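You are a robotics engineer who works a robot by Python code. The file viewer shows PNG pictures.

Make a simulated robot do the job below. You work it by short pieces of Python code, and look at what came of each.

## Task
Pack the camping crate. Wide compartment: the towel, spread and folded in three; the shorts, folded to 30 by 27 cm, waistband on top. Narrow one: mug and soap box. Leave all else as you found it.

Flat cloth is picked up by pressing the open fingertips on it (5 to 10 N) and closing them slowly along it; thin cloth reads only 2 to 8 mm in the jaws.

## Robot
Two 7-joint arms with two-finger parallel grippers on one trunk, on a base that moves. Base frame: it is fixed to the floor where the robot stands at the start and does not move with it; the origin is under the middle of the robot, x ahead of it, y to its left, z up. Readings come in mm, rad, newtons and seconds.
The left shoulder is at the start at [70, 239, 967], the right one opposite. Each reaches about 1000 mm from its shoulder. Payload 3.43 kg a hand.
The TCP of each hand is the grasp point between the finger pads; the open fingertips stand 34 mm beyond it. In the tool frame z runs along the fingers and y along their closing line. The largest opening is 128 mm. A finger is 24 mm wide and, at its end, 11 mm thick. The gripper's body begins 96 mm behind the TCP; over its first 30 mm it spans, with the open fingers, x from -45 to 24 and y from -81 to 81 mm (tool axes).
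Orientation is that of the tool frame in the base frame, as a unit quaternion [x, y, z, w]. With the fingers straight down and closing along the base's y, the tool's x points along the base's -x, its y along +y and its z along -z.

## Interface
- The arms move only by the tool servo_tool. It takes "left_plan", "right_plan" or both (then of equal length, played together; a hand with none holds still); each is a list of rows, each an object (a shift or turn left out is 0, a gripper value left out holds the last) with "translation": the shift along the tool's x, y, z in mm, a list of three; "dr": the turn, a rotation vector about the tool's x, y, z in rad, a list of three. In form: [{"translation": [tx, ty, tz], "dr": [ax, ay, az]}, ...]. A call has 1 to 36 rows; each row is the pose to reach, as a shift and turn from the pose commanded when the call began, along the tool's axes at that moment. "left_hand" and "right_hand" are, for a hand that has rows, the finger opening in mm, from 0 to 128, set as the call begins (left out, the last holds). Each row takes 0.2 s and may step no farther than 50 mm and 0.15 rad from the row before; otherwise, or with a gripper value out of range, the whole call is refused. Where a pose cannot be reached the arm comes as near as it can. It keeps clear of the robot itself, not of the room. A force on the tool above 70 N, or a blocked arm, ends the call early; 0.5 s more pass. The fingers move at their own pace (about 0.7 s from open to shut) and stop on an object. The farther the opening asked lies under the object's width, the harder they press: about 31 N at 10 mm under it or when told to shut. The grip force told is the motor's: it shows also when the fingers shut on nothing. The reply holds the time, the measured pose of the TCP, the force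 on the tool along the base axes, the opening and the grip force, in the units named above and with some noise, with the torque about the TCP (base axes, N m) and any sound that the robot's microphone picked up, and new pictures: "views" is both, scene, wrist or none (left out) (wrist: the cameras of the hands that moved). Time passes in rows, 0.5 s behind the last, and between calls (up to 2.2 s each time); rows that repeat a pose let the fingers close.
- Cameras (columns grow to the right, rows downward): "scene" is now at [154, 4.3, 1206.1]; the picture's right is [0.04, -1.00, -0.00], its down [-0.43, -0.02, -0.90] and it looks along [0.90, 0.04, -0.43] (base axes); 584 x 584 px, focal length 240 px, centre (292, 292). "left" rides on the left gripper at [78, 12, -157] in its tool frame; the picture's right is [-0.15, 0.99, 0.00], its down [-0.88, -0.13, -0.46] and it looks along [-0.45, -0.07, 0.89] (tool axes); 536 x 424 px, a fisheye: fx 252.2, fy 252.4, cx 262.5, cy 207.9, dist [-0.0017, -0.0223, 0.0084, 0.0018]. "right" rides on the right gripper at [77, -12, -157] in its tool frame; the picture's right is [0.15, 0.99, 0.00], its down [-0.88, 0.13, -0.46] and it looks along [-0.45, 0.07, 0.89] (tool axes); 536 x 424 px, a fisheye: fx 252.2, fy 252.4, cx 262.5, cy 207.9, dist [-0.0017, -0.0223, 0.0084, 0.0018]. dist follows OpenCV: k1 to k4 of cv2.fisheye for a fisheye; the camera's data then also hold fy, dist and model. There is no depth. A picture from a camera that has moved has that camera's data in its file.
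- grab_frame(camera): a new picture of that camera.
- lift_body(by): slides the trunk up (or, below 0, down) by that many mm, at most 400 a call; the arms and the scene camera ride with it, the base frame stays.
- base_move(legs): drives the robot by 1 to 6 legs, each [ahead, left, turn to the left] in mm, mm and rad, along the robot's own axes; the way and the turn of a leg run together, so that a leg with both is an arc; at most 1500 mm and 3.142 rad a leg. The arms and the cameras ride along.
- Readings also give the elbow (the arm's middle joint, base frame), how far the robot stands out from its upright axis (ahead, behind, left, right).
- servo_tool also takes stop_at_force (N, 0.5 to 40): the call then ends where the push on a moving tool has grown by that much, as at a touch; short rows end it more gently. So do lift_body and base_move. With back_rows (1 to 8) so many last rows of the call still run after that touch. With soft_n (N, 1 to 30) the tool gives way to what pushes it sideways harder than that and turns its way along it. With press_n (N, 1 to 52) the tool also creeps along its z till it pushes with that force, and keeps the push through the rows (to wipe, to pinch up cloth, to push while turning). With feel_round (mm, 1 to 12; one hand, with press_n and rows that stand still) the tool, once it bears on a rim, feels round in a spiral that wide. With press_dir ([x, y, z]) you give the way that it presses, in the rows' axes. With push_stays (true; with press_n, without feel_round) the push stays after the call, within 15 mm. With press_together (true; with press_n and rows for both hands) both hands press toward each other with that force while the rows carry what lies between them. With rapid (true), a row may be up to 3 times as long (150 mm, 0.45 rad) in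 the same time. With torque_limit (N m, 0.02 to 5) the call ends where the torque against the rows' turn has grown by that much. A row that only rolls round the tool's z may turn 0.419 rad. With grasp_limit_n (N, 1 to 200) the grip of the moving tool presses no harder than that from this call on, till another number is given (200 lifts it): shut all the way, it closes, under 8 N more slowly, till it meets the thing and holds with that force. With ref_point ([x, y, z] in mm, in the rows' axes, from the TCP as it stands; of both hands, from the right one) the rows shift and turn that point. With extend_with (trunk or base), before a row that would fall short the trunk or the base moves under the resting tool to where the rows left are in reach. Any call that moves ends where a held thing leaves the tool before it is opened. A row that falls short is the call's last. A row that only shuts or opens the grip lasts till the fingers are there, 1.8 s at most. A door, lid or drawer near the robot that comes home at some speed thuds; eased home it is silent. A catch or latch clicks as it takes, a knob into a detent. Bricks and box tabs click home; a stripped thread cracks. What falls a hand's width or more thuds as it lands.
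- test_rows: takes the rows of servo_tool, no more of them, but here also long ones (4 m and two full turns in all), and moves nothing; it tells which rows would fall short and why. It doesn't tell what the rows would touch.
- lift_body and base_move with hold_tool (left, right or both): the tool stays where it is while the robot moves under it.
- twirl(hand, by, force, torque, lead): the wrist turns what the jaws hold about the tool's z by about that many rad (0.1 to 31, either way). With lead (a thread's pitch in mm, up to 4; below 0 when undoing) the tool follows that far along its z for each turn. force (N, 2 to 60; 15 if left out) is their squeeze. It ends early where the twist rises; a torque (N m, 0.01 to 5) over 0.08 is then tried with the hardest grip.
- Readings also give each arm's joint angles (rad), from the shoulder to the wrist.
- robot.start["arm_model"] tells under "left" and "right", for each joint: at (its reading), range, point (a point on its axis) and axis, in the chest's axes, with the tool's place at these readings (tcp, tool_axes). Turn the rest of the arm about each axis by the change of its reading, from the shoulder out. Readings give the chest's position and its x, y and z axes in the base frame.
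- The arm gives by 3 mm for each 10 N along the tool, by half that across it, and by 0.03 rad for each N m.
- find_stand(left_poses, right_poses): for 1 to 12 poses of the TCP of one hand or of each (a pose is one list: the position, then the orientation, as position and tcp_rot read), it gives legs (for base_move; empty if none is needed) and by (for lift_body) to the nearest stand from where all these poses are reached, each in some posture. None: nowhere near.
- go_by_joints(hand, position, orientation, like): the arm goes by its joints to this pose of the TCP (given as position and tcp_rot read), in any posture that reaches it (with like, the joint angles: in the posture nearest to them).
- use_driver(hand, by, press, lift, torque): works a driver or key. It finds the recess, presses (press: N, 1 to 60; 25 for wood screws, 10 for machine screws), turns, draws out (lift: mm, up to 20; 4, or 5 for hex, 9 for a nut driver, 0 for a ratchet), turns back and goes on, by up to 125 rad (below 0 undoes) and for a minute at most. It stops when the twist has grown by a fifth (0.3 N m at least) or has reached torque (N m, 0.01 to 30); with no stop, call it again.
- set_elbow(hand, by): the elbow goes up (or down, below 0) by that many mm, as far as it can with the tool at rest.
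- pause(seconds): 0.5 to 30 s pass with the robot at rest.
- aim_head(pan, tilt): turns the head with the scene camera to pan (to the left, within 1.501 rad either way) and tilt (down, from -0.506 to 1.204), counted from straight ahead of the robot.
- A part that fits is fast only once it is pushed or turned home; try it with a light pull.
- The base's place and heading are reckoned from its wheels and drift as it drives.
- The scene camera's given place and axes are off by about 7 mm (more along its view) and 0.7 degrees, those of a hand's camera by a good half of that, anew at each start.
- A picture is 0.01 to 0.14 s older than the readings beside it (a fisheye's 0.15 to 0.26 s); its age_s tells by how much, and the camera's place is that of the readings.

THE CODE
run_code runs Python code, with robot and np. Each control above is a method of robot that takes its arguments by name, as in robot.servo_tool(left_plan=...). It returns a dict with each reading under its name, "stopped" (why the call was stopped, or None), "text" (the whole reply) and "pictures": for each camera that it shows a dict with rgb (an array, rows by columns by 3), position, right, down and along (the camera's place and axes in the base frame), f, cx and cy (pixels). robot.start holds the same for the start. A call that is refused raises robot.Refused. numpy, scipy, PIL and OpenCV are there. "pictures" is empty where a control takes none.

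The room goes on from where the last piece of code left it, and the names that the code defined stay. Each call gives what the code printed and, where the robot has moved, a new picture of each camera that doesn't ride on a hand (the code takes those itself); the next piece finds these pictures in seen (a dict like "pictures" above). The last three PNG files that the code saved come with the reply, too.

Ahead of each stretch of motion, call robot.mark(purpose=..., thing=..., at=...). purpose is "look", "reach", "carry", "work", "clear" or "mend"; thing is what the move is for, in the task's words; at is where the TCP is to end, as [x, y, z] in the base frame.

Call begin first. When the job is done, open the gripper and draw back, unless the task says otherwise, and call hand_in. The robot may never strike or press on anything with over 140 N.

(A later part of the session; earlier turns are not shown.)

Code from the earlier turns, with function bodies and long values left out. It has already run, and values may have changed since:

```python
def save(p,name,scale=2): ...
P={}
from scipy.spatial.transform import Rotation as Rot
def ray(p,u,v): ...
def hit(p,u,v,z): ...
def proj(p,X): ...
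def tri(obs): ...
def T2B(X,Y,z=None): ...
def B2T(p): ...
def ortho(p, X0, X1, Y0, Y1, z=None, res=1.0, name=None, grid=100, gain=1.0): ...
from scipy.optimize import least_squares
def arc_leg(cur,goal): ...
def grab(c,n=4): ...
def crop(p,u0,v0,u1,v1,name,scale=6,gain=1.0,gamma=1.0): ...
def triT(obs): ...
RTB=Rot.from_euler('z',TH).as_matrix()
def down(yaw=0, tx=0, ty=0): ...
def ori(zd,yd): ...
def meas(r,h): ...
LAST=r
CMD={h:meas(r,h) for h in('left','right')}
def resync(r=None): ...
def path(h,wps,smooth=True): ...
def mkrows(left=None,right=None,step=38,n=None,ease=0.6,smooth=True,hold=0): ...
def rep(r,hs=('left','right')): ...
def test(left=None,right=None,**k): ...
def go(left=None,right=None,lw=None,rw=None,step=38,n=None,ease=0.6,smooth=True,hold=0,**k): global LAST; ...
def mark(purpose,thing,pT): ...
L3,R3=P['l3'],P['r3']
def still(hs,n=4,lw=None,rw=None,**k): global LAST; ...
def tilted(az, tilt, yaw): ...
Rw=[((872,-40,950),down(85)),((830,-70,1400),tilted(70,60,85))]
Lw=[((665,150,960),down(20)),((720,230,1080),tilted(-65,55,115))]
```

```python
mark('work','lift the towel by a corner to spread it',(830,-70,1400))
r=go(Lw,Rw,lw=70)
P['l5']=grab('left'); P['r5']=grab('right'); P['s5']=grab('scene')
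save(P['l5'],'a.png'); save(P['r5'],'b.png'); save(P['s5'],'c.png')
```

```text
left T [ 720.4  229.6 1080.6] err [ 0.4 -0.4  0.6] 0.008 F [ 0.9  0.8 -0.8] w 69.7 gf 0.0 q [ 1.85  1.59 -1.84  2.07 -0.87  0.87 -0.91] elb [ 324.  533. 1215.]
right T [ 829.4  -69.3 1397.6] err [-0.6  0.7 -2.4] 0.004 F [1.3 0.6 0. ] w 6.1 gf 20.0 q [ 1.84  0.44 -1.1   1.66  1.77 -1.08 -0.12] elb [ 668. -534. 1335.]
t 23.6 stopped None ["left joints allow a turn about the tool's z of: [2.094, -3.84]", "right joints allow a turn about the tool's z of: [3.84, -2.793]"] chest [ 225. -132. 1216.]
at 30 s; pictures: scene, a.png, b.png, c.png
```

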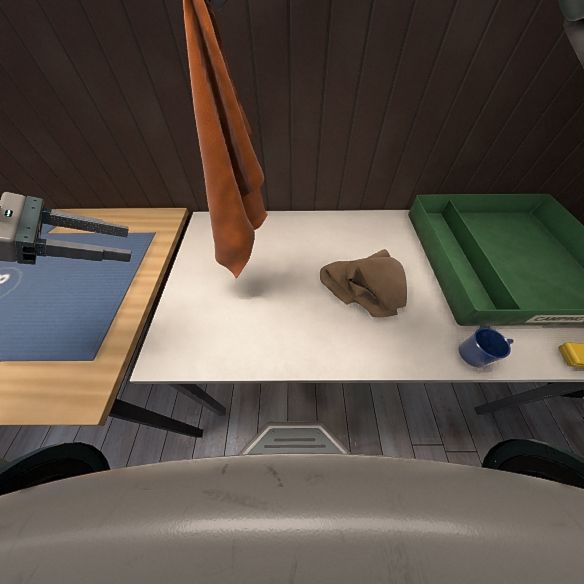

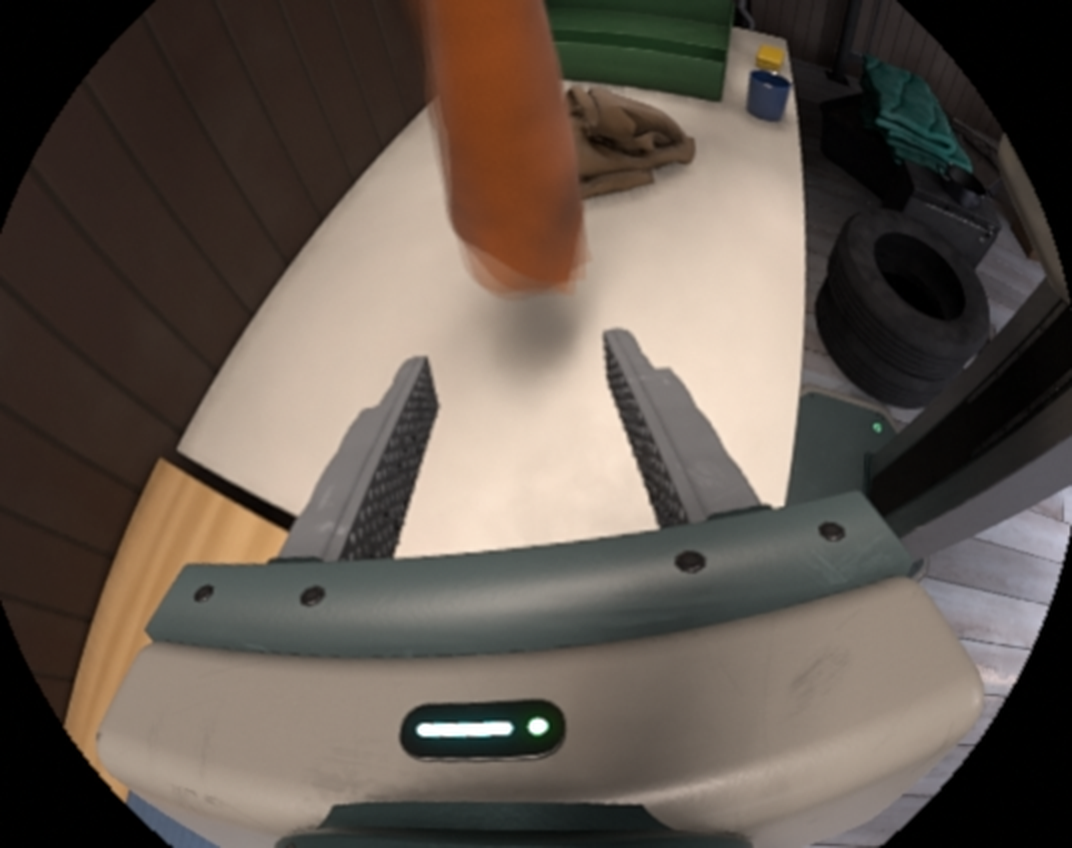

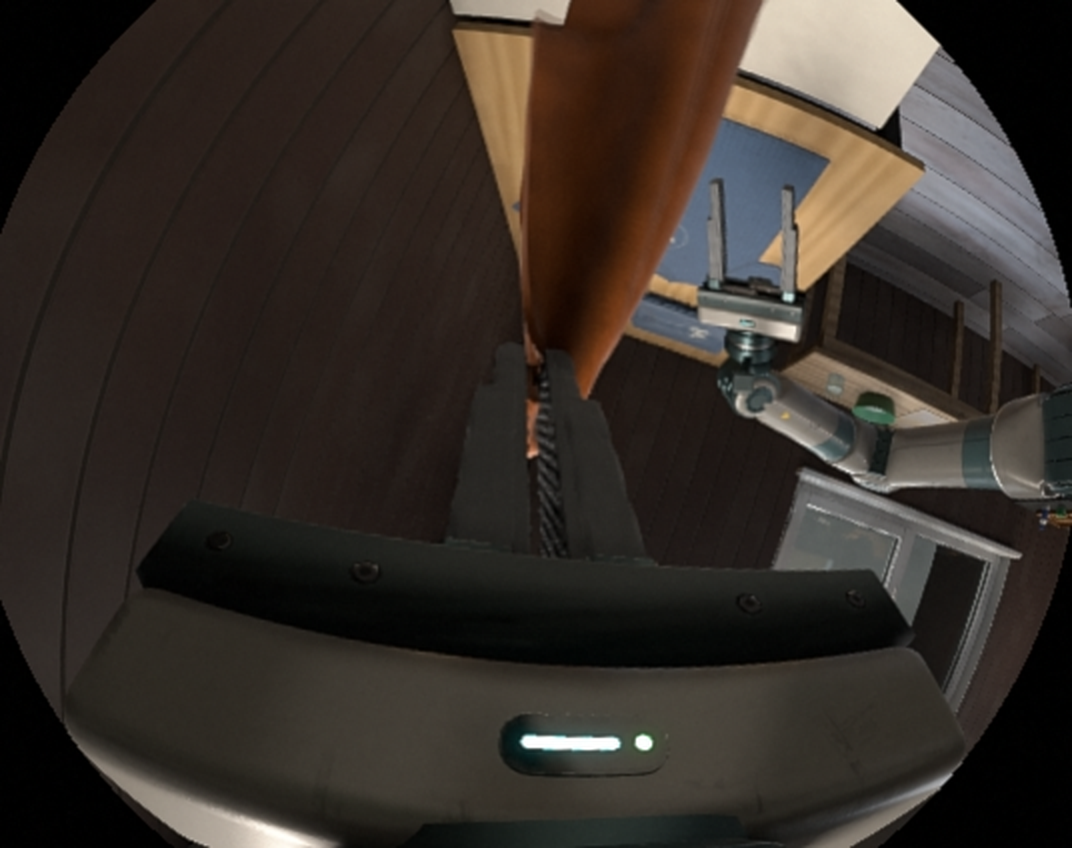

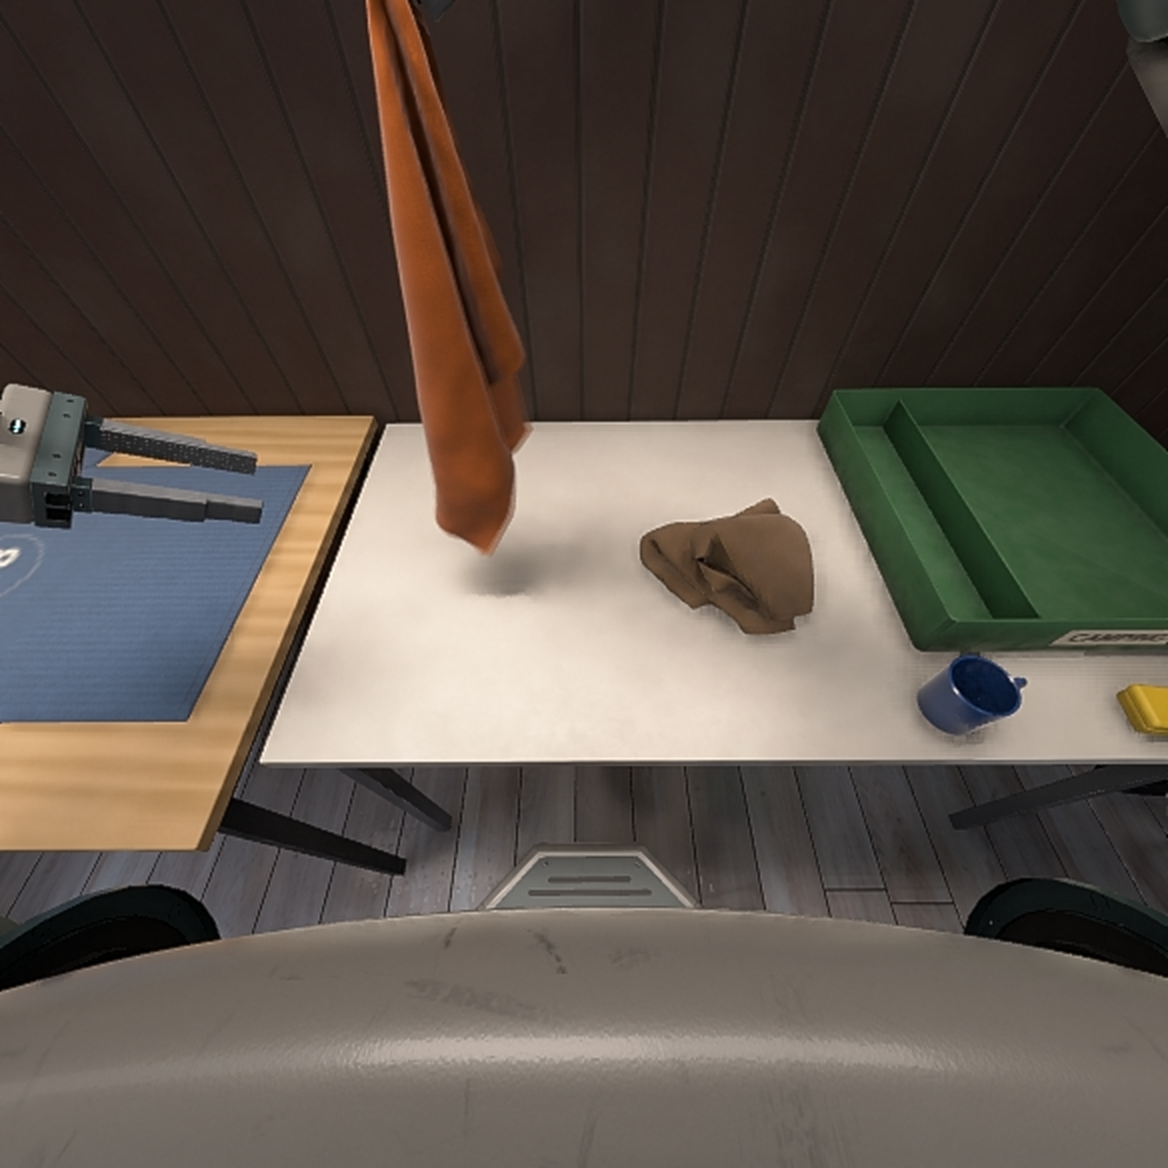

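```python
P['s5']=grab('scene',2); P['r5']=grab('right',1); P['l5']=grab('left',1)
crop(P['s5'],170,0,300,290,'a.png',4,gain=1.5,gamma=0.8)
crop(P['r5'],220,0,400,240,'b.png',4,gain=1.5,gamma=0.7)
save(P['l5'],'c.png')
```

```text
at 30 s; pictures: a.png, b.png, c.png
```

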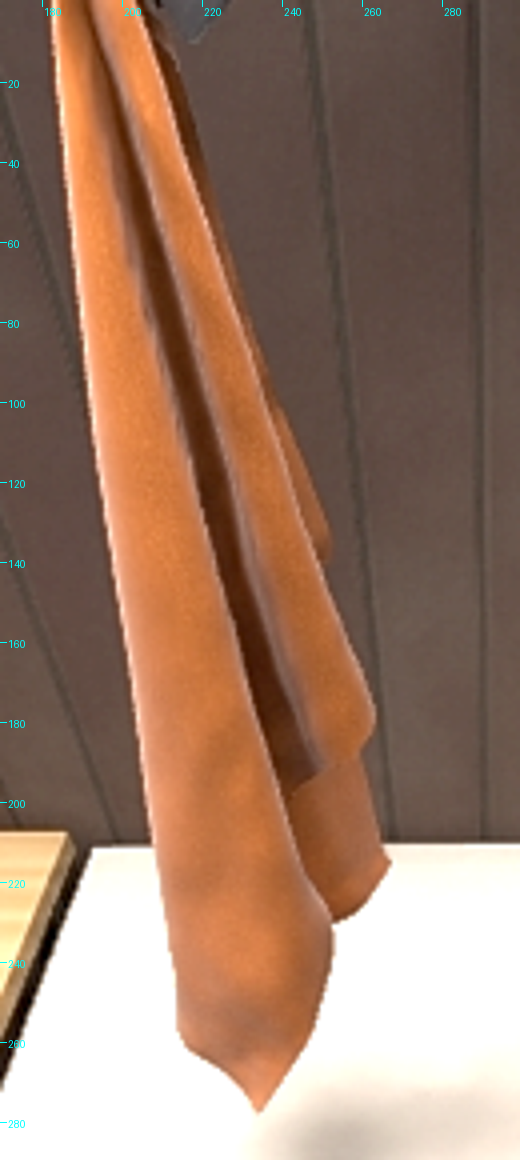

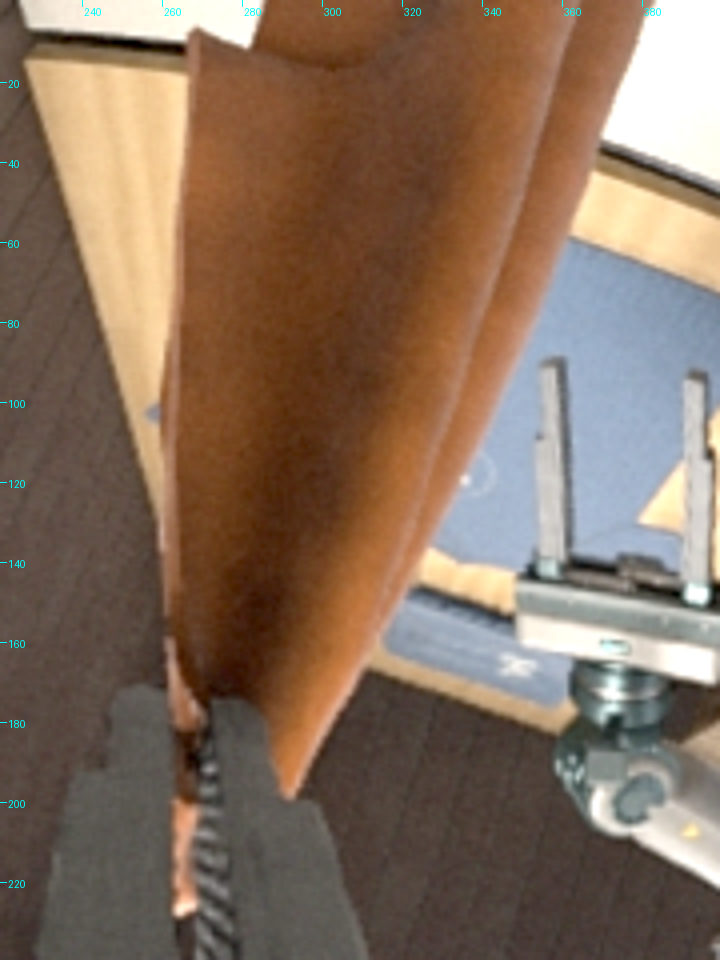

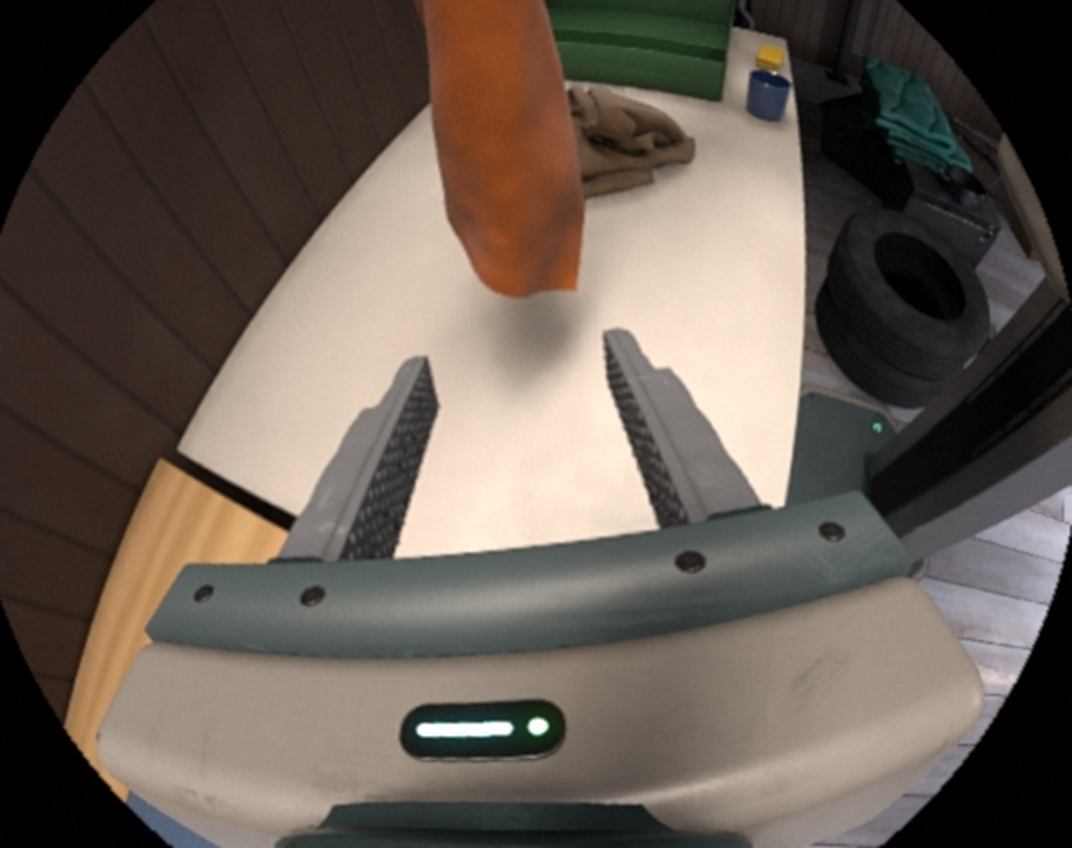

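```python
S5,R5,L5=P['s5'],P['r5'],P['l5']
print('B',triT([(S5,252,138),(R5,268,6.5)]))
print('low',triT([(S5,234,277.5),(L5,577/2,290/2)]))
for z in [1150,1100,1050,1000,950,900]:
    print(z,B2T(hit(R5,268,6.5,z)).round(0),B2T(hit(S5,252,138,z)).round(0),B2T(hit(S5,263,178,z)).round(0),B2T(hit(S5,267,215,z)).round(0),B2T(hit(R5,305,16,z)).round(0))
print(B2T(R5['position']),B2T(S5['position']))
print(CMD['right'][1].round(2))
```

```text
B (array([ 901. ,  -59.3, 1187.9]), [1.4, 1.4])
low (array([769.5,  19.1, 895.4]), [1.2, 1.2])
1150 [ 917.  -31. 1150.] [ 998.  -45. 1150.] [ 817.  -82. 1150.] [ 699.  -96. 1150.] [ 869.  -24. 1150.]
1100 [ 939.    9. 1100.] [1122.  -28. 1100.] [ 907.  -72. 1100.] [ 766.  -88. 1100.] [ 882.   17. 1100.]
1050 [ 962.   48. 1050.] [1246.  -11. 1050.] [ 996.  -62. 1050.] [ 833.  -81. 1050.] [ 895.   58. 1050.]
1000 [ 984.   88. 1000.] [1370.    6. 1000.] [1086.  -52. 1000.] [ 900.  -74. 1000.] [ 908.   99. 1000.]
950 [1006.  127.  950.] [1495.   23.  950.] [1175.  -42.  950.] [967. -66. 950.] [921. 140. 950.]
900 [1028.  167.  900.] [1619.   40.  900.] [1264.  -32.  900.] [1033.  -59.  900.] [934. 181. 900.]
[ 800.206 -239.885 1413.6  ] [ 352.789 -133.666 1409.4  ]
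[[ 0.08 -0.95  0.3 ]
 [-0.54  0.21  0.81]
 [-0.84 -0.22 -0.5 ]]
at 30 s; pictures: none, as the robot has not moved
```

```python
Rw=[((750,-110,1395),tilted(155,55,170))]
Lw=[((735,150,1190),tilted(-85,78,95))]
test(Lw,Rw,n=16)
```

```text
16 rows: right hand would fall short: row 16 (row 16: joint 5, 6 at its end (1 is at the shoulder); short by 3.0 mm and 0.07 rad; the last pose is in reach with the trunk moved by 50.0 mm; with extend_with the robot looks for a place from which the rows are in reach)
at 30 s; pictures: scene
```

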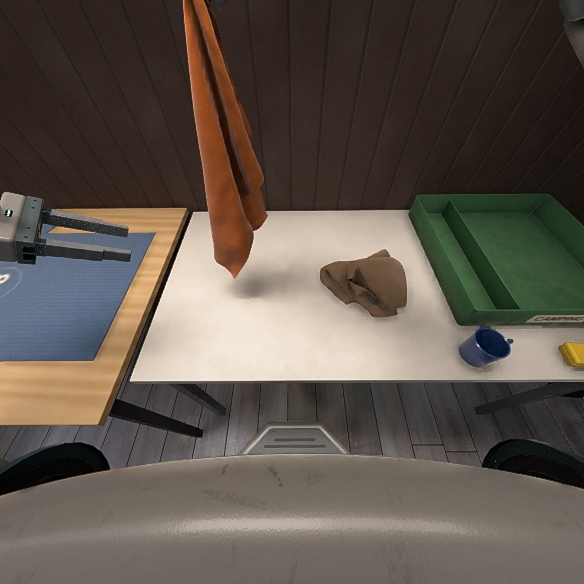

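```python
for pos,az,t in [((740,-70,1345),150,55),((730,-60,1345),155,55),((730,-60,1345),160,45)]:
    Rw=[(pos,tilted(az,t,az+15))]
    Lw=[((730,190,1145),tilted(-85,78,95))]
    test(Lw,Rw,n=16)
```

```text
16 rows: every row is in reach
16 rows: every row is in reach
16 rows: every row is in reach
at 30 s; pictures: scene
```

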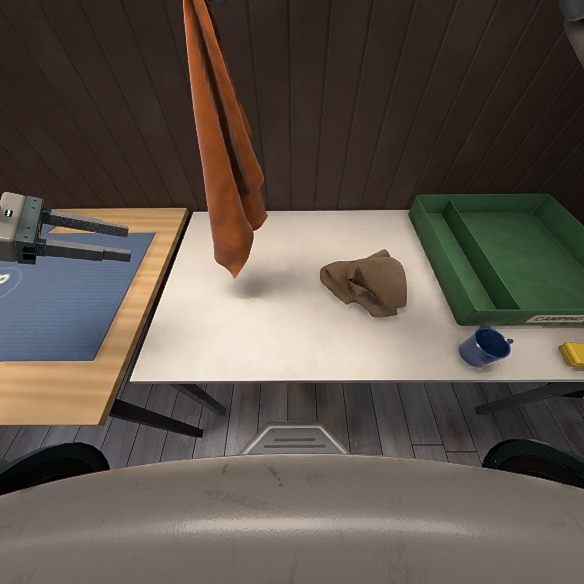

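```python
Rw=[((740,-70,1345),tilted(160,55,175))]
Lw=[((730,150,1140),tilted(-85,78,95))]
test(Lw,Rw,n=16)
mark('reach','second towel corner',(730,150,1140))
r=go(Lw,Rw,n=16,lw=60)
for _ in range(2): robot.grab_frame(camera='scene')
P['s6']=grab('scene',1); P['r6']=grab('right',1); P['l6']=grab('left',1)
save(P['l6'],'a.png'); save(P['r6'],'b.png'); save(P['s6'],'c.png')
```

```text
16 rows: every row is in reach
left T [ 729.6  149.  1141. ] err [-0.4 -1.   1. ] 0.006 F [ 1.7 -0.5 -1.2] w 59.6 gf 0.1 q [ 1.78  1.4  -1.87  1.93 -0.2   0.94 -1.53] elb [ 400.  520. 1227.]
right T [ 738.1  -69.4 1342.3] err [-1.9  0.6 -2.7] 0.011 F [ 0.8 -0.3 -0.7] w 6.1 gf 20.7 q [ 1.96  0.05 -1.53  0.9   2.86 -1.99 -1.79] elb [ 685. -369. 1380.]
t 34.7 stopped None ["left joints allow a turn about the tool's z of: [1.571, -4.712]", "right joints allow a turn about the tool's z of: [0.0, 0.0]"] chest [ 225. -132. 1215.]
at 38 s; pictures: scene, a.png, b.png, c.png
```

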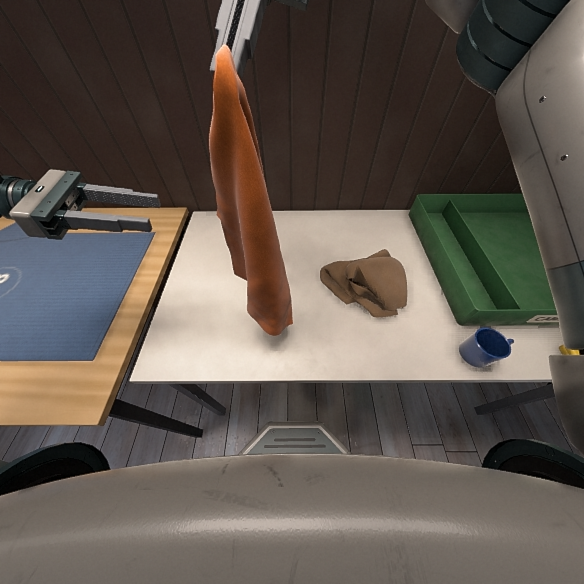

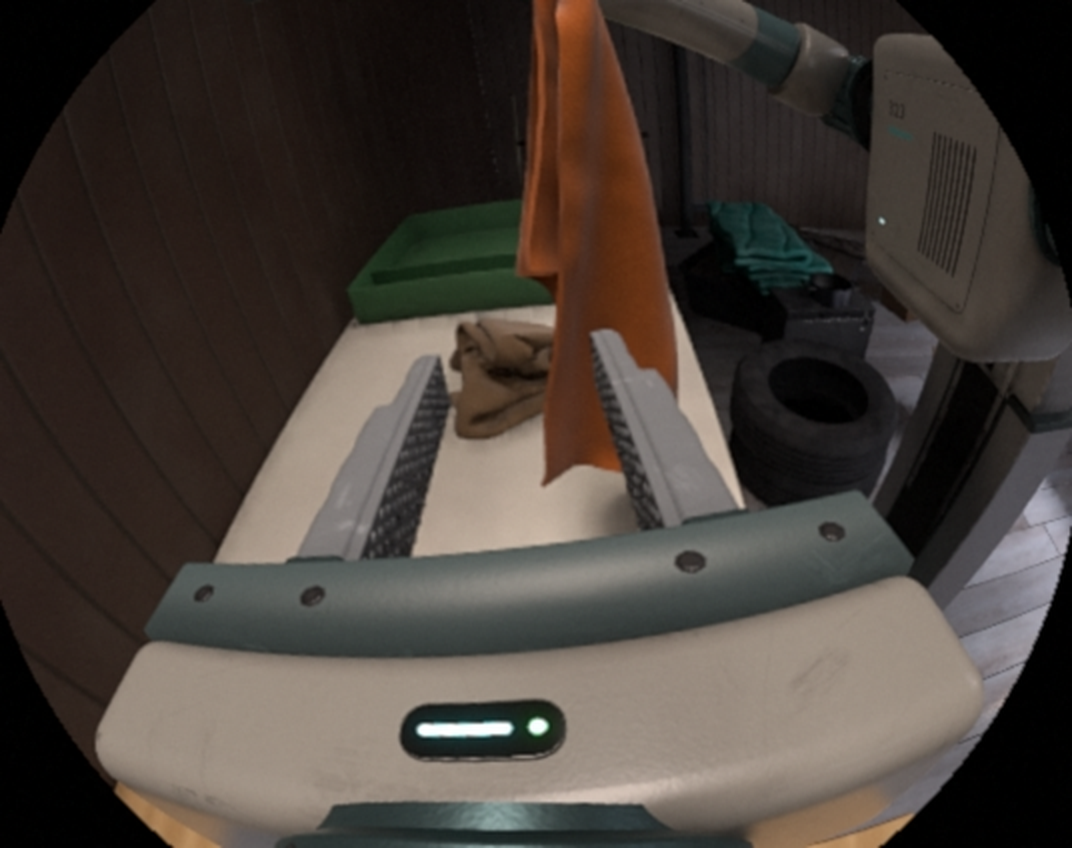

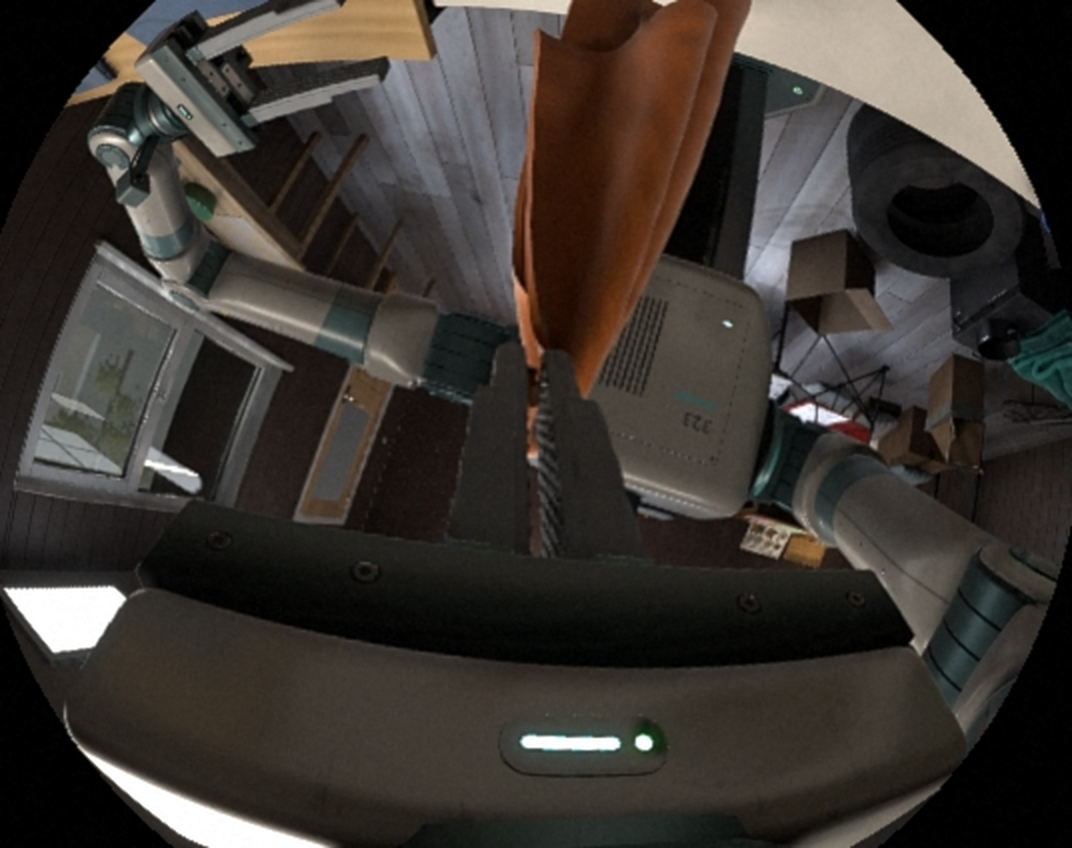

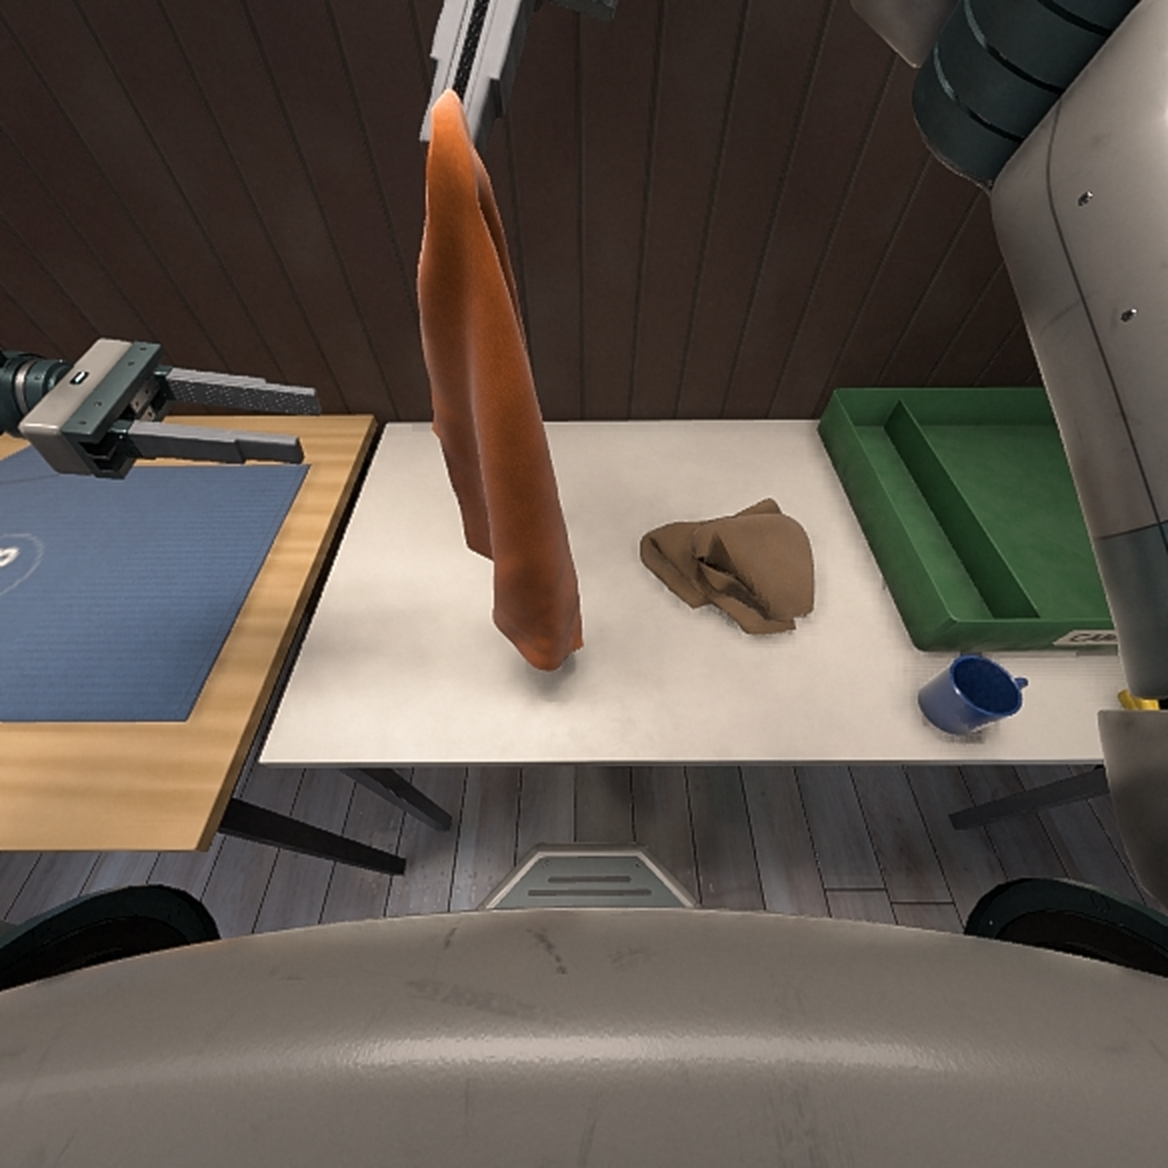

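```python
P['s6']=grab('scene',2); P['r6']=grab('right',2); P['l6']=grab('left',2)
crop(P['l6'],230,0,350,260,'a.png',4,gain=1.5,gamma=0.8)
crop(P['r6'],230,0,390,200,'b.png',5,gain=1.5,gamma=0.7)
crop(P['s6'],195,160,275,300,'c.png',7,gain=1.4,gamma=0.8)
```

```text
at 39 s; pictures: a.png, b.png, c.png
```

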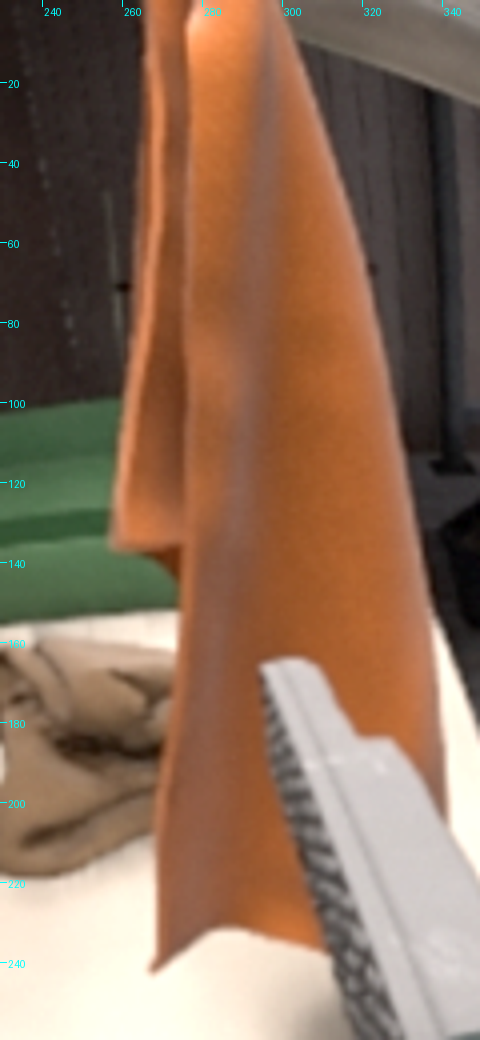

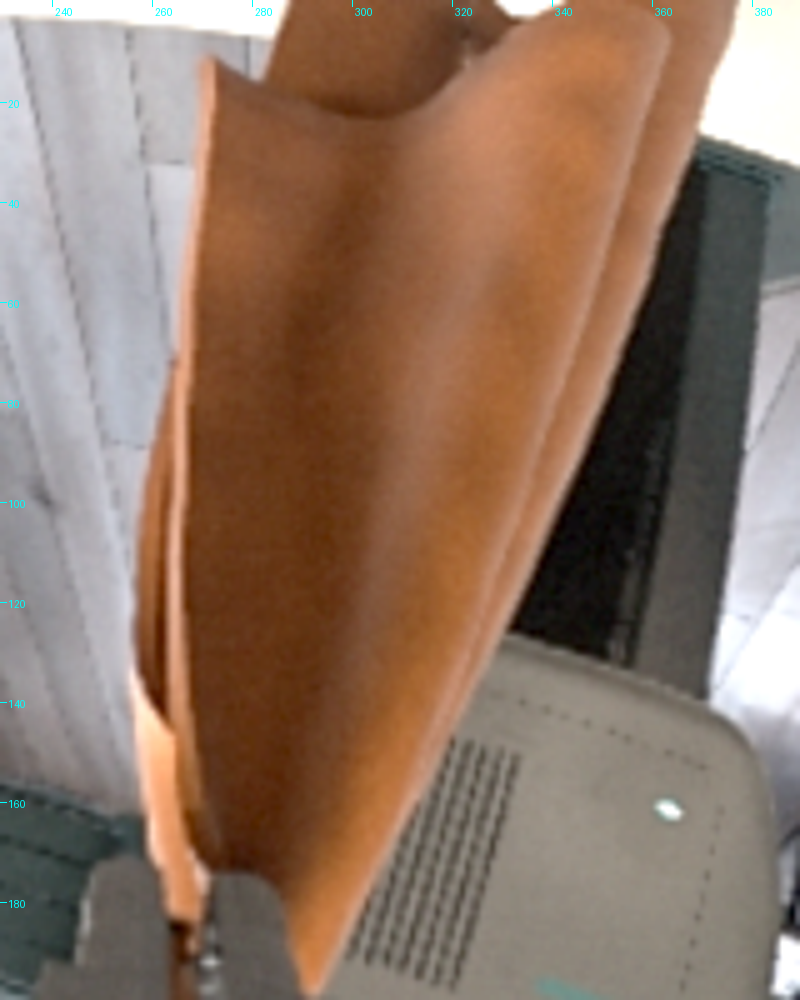

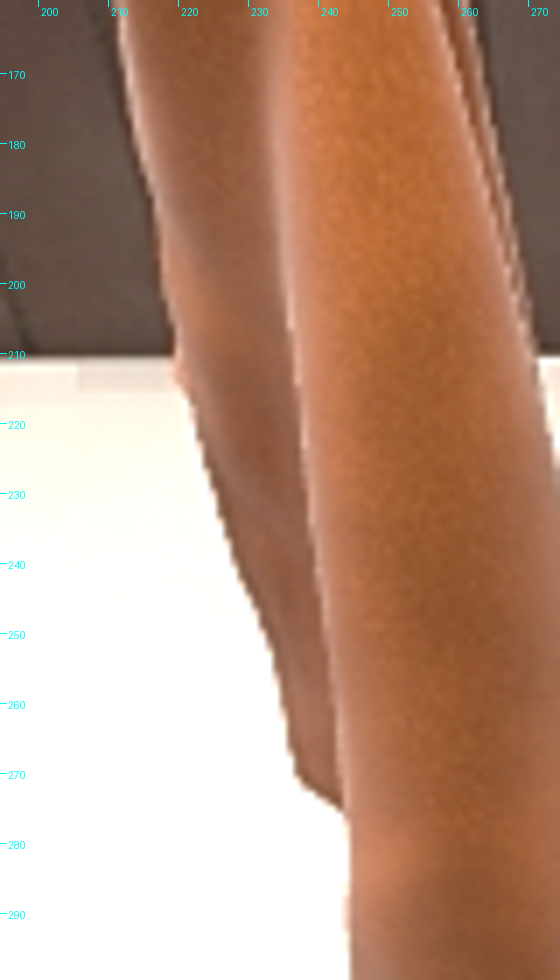

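```python
S6,R6,L6=P['s6'],P['r6'],P['l6']
print('B',triT([(S6,219,213.5),(R6,271,10.5),(L6,257.5,136)]),triT([(S6,219,213.5),(L6,257.5,136)]),triT([(R6,271,10.5),(L6,257.5,136)]))
print('D',triT([(S6,237,271),(L6,267,242.5)]))
def curve_match(pa,ptsa,pb,ptsb):
    ptsb=np.array(ptsb,float); t=np.linspace(0,len(ptsb)-1,300)
    cb=np.stack([np.interp(t,np.arange(len(ptsb)),ptsb[:,i]) for i in range(2)],1)
    for u,v in ptsa:
        res=[tri([(pa,u,v),(pb,a,b)]) for a,b in cb]; k=int(np.argmin([sum(e) for X,e in res]))
        print((u,v),cb[k].round(0),B2T(res[k][0]).round(0),res[k][1])
print('B edge'); curve_match(L6,[(259,120),(262,100),(265,80),(268,50)],R6,[(271,10.5),(269,40),(266,70),(264.5,110),(266,140),(269,160)])
print('D edge'); curve_match(L6,[(268,220),(270,190),(274,160),(275.5,130),(276,100),(276,60)],S6,[(237,271),(233,252),(228,240),(221,215),(217,190),(212,167),(210,140),(211,110)])
print('B lower edge'); curve_match(L6,[(263,137),(268,138),(272,142)],R6,[(271,10.5),(280,17),(292,22),(305,23),(315,20),(330,10)])
```

```text
B (array([ 742.3,   -2.2, 1125.8]), [4.5, 1.8, 4.8]) (array([ 743.3,   -0.9, 1125.6]), [4.5, 4.5]) (array([ 745. ,   -4.5, 1128.8]), [1.7, 1.7])
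D (array([756.2,   0.5, 939.4]), [2.8, 2.8])
B edge
(259, 120) [270.  19.] [ 742.  -10. 1147.] [0.0, 0.0]
(262, 100) [269.  36.] [ 736.  -16. 1170.] [0.1, 0.1]
(265, 80) [267.  55.] [ 729.  -21. 1194.] [0.0, 0.0]
(268, 50) [265.  87.] [ 721.  -30. 1230.] [0.0, 0.0]
D edge
(268, 220) [234. 258.] [751.  -2. 991.] [0.1, 0.1]
(270, 190) [229. 243.] [ 741.   -3. 1045.] [0.0, 0.0]
(274, 160) [225. 230.] [ 730.   -6. 1091.] [0.2, 0.2]
(275.5, 130) [221. 215.] [ 724.   -9. 1132.] [0.2, 0.2]
(276, 100) [218. 198.] [ 719.  -14. 1169.] [0.0, 0.0]
(276, 60) [213. 172.] [ 713.  -19. 1217.] [0.0, 0.0]
B lower edge
(263, 137) [272.  11.] [ 740.   -5. 1126.] [0.0, 0.0]
(268, 138) [276.  14.] [ 734.   -8. 1122.] [0.0, 0.0]
(272, 142) [276.  14.] [ 730.   -6. 1117.] [0.0, 0.0]
at 39 s; pictures: none, as the robot has not moved
```

```python
for (u,v),z in zip([(271,10.5),(280,17),(292,22),(305,23),(315,20),(330,10),(345,0)],[1128,1128,1127,1125,1122,1117,1110]):
    print((u,v),B2T(hit(R6,u,v,z)).round(0))
def tipsT(h,r=None,w=None):
    r=r or LAST; p,Rm=meas(r,h); w=r[h+'_width'] if w is None else w
    return {(sx,sy):p+Rm@np.array([sx*12,sy*w/2,34]) for sx in(-1,1) for sy in(-1,1)}
def projT(p,X): return proj(p,np.asarray(X,float)@RTB.T)
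for k,X in tipsT('left').items(): print(k,projT(L6,X).round(1),projT(S6,X).round(1),projT(R6,X).round(1))
crop(L6,170,150,350,260,'a.png',7)
crop(S6,100,180,180,245,'b.png',12)
crop(R6,120,0,210,70,'c.png',12)
```

```text
(271, 10.5) [ 743.   -4. 1128.]
(280, 17) [ 734.  -14. 1128.]
(292, 22) [ 728.  -28. 1127.]
(305, 23) [ 728.  -43. 1125.]
(315, 20) [ 734.  -54. 1122.]
(330, 10) [ 750.  -69. 1117.]
(345, 0) [ 764.  -83. 1110.]
(-1, -1) [229.9 204.7] [158.6 207.2] [177.1  -3.5]
(-1, 1) [300.3 195.4] [151.3 227.1] [193.3  27.8]
(1, -1) [224.1 178.3] [155.8 196.1] [170.4   5.5]
(1, 1) [297.7 168.1] [147.8 216.1] [188.2  37.6]
at 39 s; pictures: a.png, b.png, c.png
```

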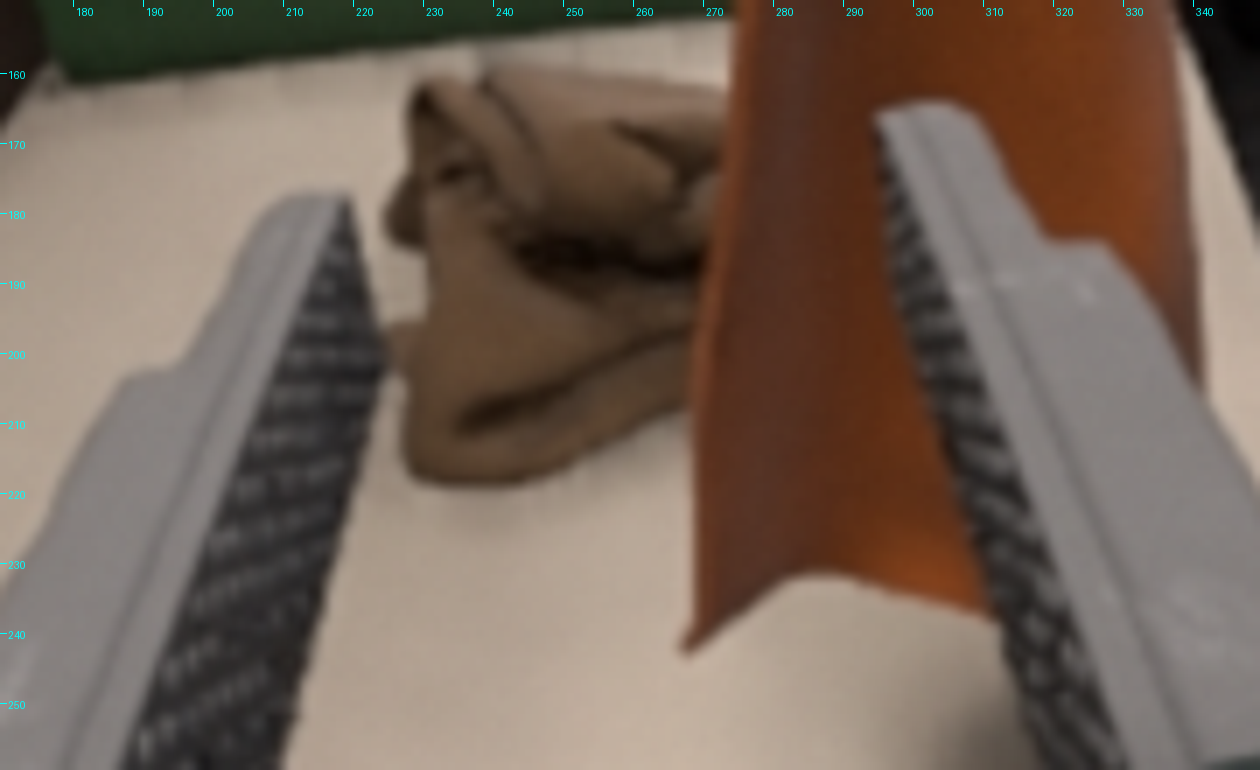

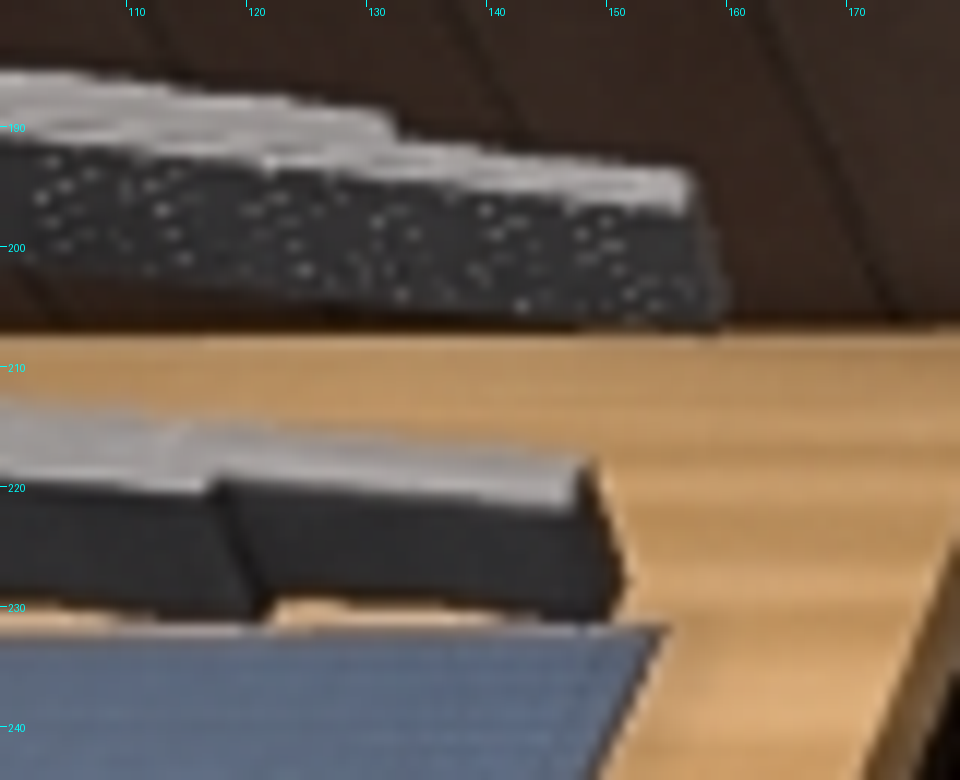

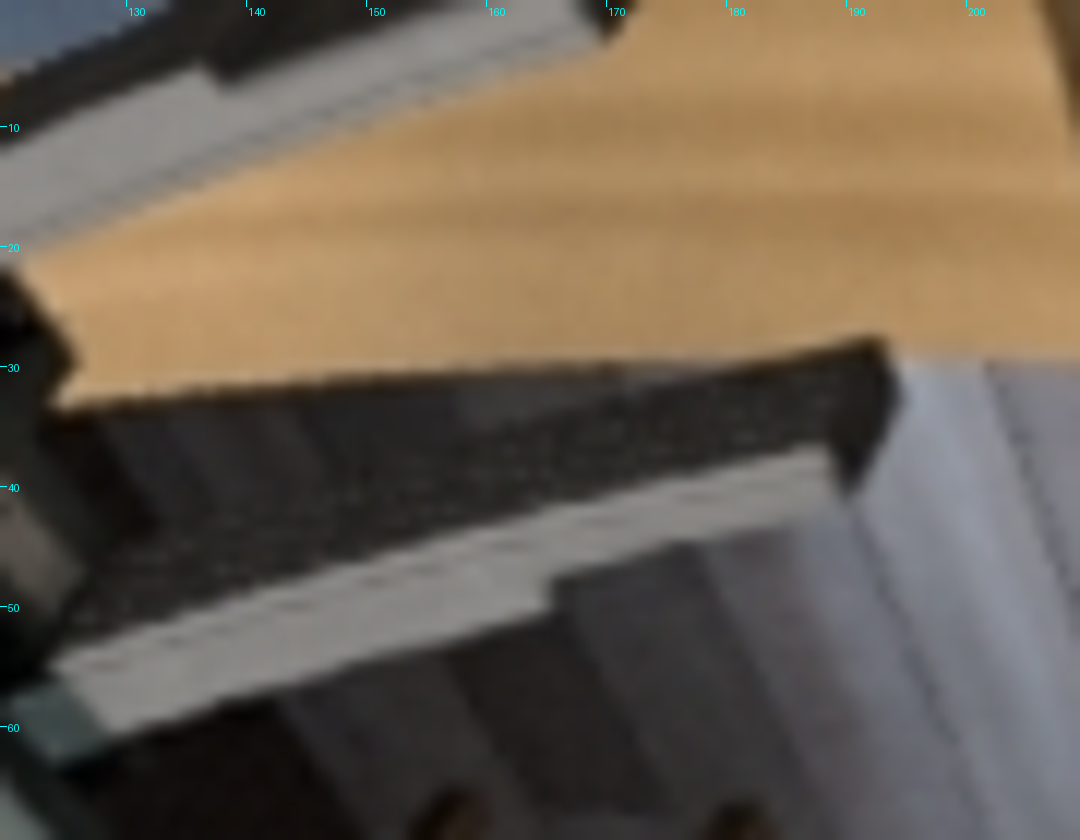

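```python
def h2(x,y): return (x/2-0.25,y/2-0.25)
def toolpt(p,cam,loc):
    # point given in the tool frame of the hand carrying camera p -> base, using the nominal mount
    return loc
tl=tipsT('left'); 
pl,Rl=meas(LAST,'left'); pr,Rr=meas(LAST,'right')
def Bs(x): return RTB@np.asarray(x,float)
known=[]
known+=[('left',L6,(219.3,177.5),Bs(tl[(1,-1)])),('left',L6,(294.5,166),Bs(tl[(1,1)]))]
for sy,uv in[(-1,h2(360,367)),(1,h2(675,323))]: known.append(('left',L6,uv,Bs(pl+Rl@np.array([11.5,sy*64,34]))))
for w,sy,uv in[(128,-1,h2(374,327)),(128,1,h2(691,373)),(69.7,-1,h2(444,335)),(69.7,1,h2(624,361))]: known.append(('right',R6,uv,Bs(pr+Rr@np.array([11.5,sy*w/2,34]))))
known+=[('scene',S6,(156.5,197),Bs(tl[(1,-1)])),('scene',S6,(159.5,206.5),Bs(tl[(-1,-1)])),('scene',S6,(148,217.5),Bs(tl[(1,1)]))]
known+=[('right',R6,(188,36.5),Bs(tl[(1,1)])),('right',R6,(192.5,27.5),Bs(tl[(-1,1)])),('right',R6,(169.5,3.5),Bs(tl[(1,-1)]))]
S2,L2,R2=P['s2'],P['l2'],P['r2']
pts={
 'tabNL':[('scene',S2,h2(261,762)),('left',L2,h2(628,37)),('right',R2,h2(991,211)),('left',L3,h2(817,90)),('right',R5,h2(941,48))],
 'tabFL':[('scene',S2,h2(385,424)),('left',L5,h2(178,449)),('right',R5,h2(453,13))],
 'shirtN':[('scene',S2,h2(188,720)),('left',L2,h2(724,71)),('right',R2,h2(1024,264)),('left',L3,h2(945,174)),('right',R5,h2(829,161))],
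 'shirtF':[('scene',S2,h2(310,466)),('right',R2,h2(922,521))],
 'woodF':[('scene',S2,h2(374,416)),('left',L5,h2(162,458)),('right',R5,h2(453,30))],
 'fartip':[('scene',S2,(265.3,275.2)),('left',L2,(193.7,180.3)),('right',R2,(386.5,188)),('right',R3,(272,152.5))],
 'fartop':[('scene',S2,(264,267)),('left',L2,(197.5,191.2)),('right',R2,(388,200)),('right',R3,(251,158.5))],
 'neartip':[('scene',S2,(225,338.5)),('left',L2,(215,77.5)),('right',R2,(440,114.5)),('left',L3,(239.5,142))],
 'nearleft':[('scene',S2,(209.5,328)),('left',L2,(238.5,86.5)),('left',L3,(282,161.5))],
 'B':[('scene',S6,(219,213.5)),('right',R6,(271,10.5)),('left',L6,(257.5,136))],
 'D':[('scene',S6,(237,271)),('left',L6,(267,242.5))],
 'low':[('scene',S5,(234,277.5)),('left',L5,h2(577,290))],
}
CAL={c:np.zeros(6) for c in('scene','left','right')}
def corr(p,c,x=None):
    x=CAL[c] if x is None else x
    A=np.stack([p['right'],p['down'],p['along']],1).astype(float)
    A2=A@Rot.from_rotvec(x[3:]).as_matrix(); q=dict(p)
    q['position']=np.array(p['position'],float)+A@x[:3]; q['right'],q['down'],q['along']=A2.T; q['cal']=True
    return q
names=list(pts)
X0=[tri([(p,*uv) for c,p,uv in pts[n]])[0] for n in names]
cams=['scene','left','right']
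def resid(z):
    C={c:z[6*i:6*i+6]*np.array([1,1,1,.001,.001,.001]) for i,c in enumerate(cams)}; out=[]
    for c,p,uv,X in known: out+=list((proj(corr(p,c,C[c]),X)-uv)/1.2)
    for i,n in enumerate(names):
        for c,p,uv in pts[n]: out+=list((proj(corr(p,c,C[c]),z[18+3*i:21+3*i])-uv)/0.7)
    for i,c in enumerate(cams):
        sg=np.array([5,5,7,8,8,8]) if c=='scene' else np.array([3,3,4,5,5,5]); out+=list(z[6*i:6*i+6]/sg)
    return np.array(out)
z0=np.r_[np.zeros(18),np.ravel(X0)]
print('before',np.sqrt(np.mean(resid(z0)**2)))
f=least_squares(resid,z0,loss='soft_l1'); print('after',np.sqrt(np.mean(f.fun**2)), np.abs(f.fun).max())
for i,c in enumerate(cams): CAL[c]=f.x[6*i:6*i+6]*np.array([1,1,1,.001,.001,.001]); print(c,f.x[6*i:6*i+6].round(1))
for i,n in enumerate(names): print(n,B2T(f.x[18+3*i:21+3*i]).round(1))
```

```text
before 7.576251717830965
after 6.348733354434445 56.51285001318315
scene [ 1.4 -0.3 -2.9 -4.4 -4.6 11.3]
left [ 2.5 -0.1  2.6 -6.8  4.5  2.5]
right [-1.4  1.   5.1  7.7  2.4  0.6]
tabNL [529.1 286.8 776. ]
tabFL [1226.4  272.5  778.7]
shirtN [578.4 384.6 801.3]
shirtF [1069.1  376.2  801.7]
woodF [1223.5  293.5  799.5]
fartip [868.  -49.5 779.5]
fartop [893.6 -45.  792.6]
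neartip [638.4  53.2 782.9]
nearleft [668.6 100.2 790. ]
B [ 739.5   -1.9 1125.2]
D [753.7   2.3 939.7]
low [765.8  21.2 895.8]
at 39 s; pictures: none, as the robot has not moved
```

```python
k=0
for c,p,uv,X in known: print('known',c,uv,f.fun[k:k+2].round(1)); k+=2
for n in names:
    for c,p,uv in pts[n]:
        if np.abs(f.fun[k:k+2]).max()>1.5: print(n,c,uv,f.fun[k:k+2].round(1))
        k+=2
```

```text
known left (219.3, 177.5) [-0.  -0.9]
known left (294.5, 166) [-0.6 -0.1]
known left (179.75, 183.25) [0.2 0.2]
known left (337.25, 161.25) [-1.1  0.2]
known right (186.75, 163.25) [-0.   0.9]
known right (345.25, 186.25) [-1.3 -0. ]
known right (221.75, 167.25) [0.8 1. ]
known right (311.75, 180.25) [-1.4  0.4]
known scene (156.5, 197) [-0.4  0.4]
known scene (159.5, 206.5) [-0.4  1.6]
known scene (148, 217.5) [ 0.4 -0. ]
known right (188, 36.5) [-0.1  0.1]
known right (192.5, 27.5) [ 0.5 -0.5]
known right (169.5, 3.5) [0.5 0.4]
tabNL right (470.25, 23.75) [-42.7  56.5]
shirtN right (414.25, 80.25) [ 1.7 -0.9]
B left (257.5, 136) [ 3.4 -0.2]
at 39 s; pictures: none, as the robot has not moved
```

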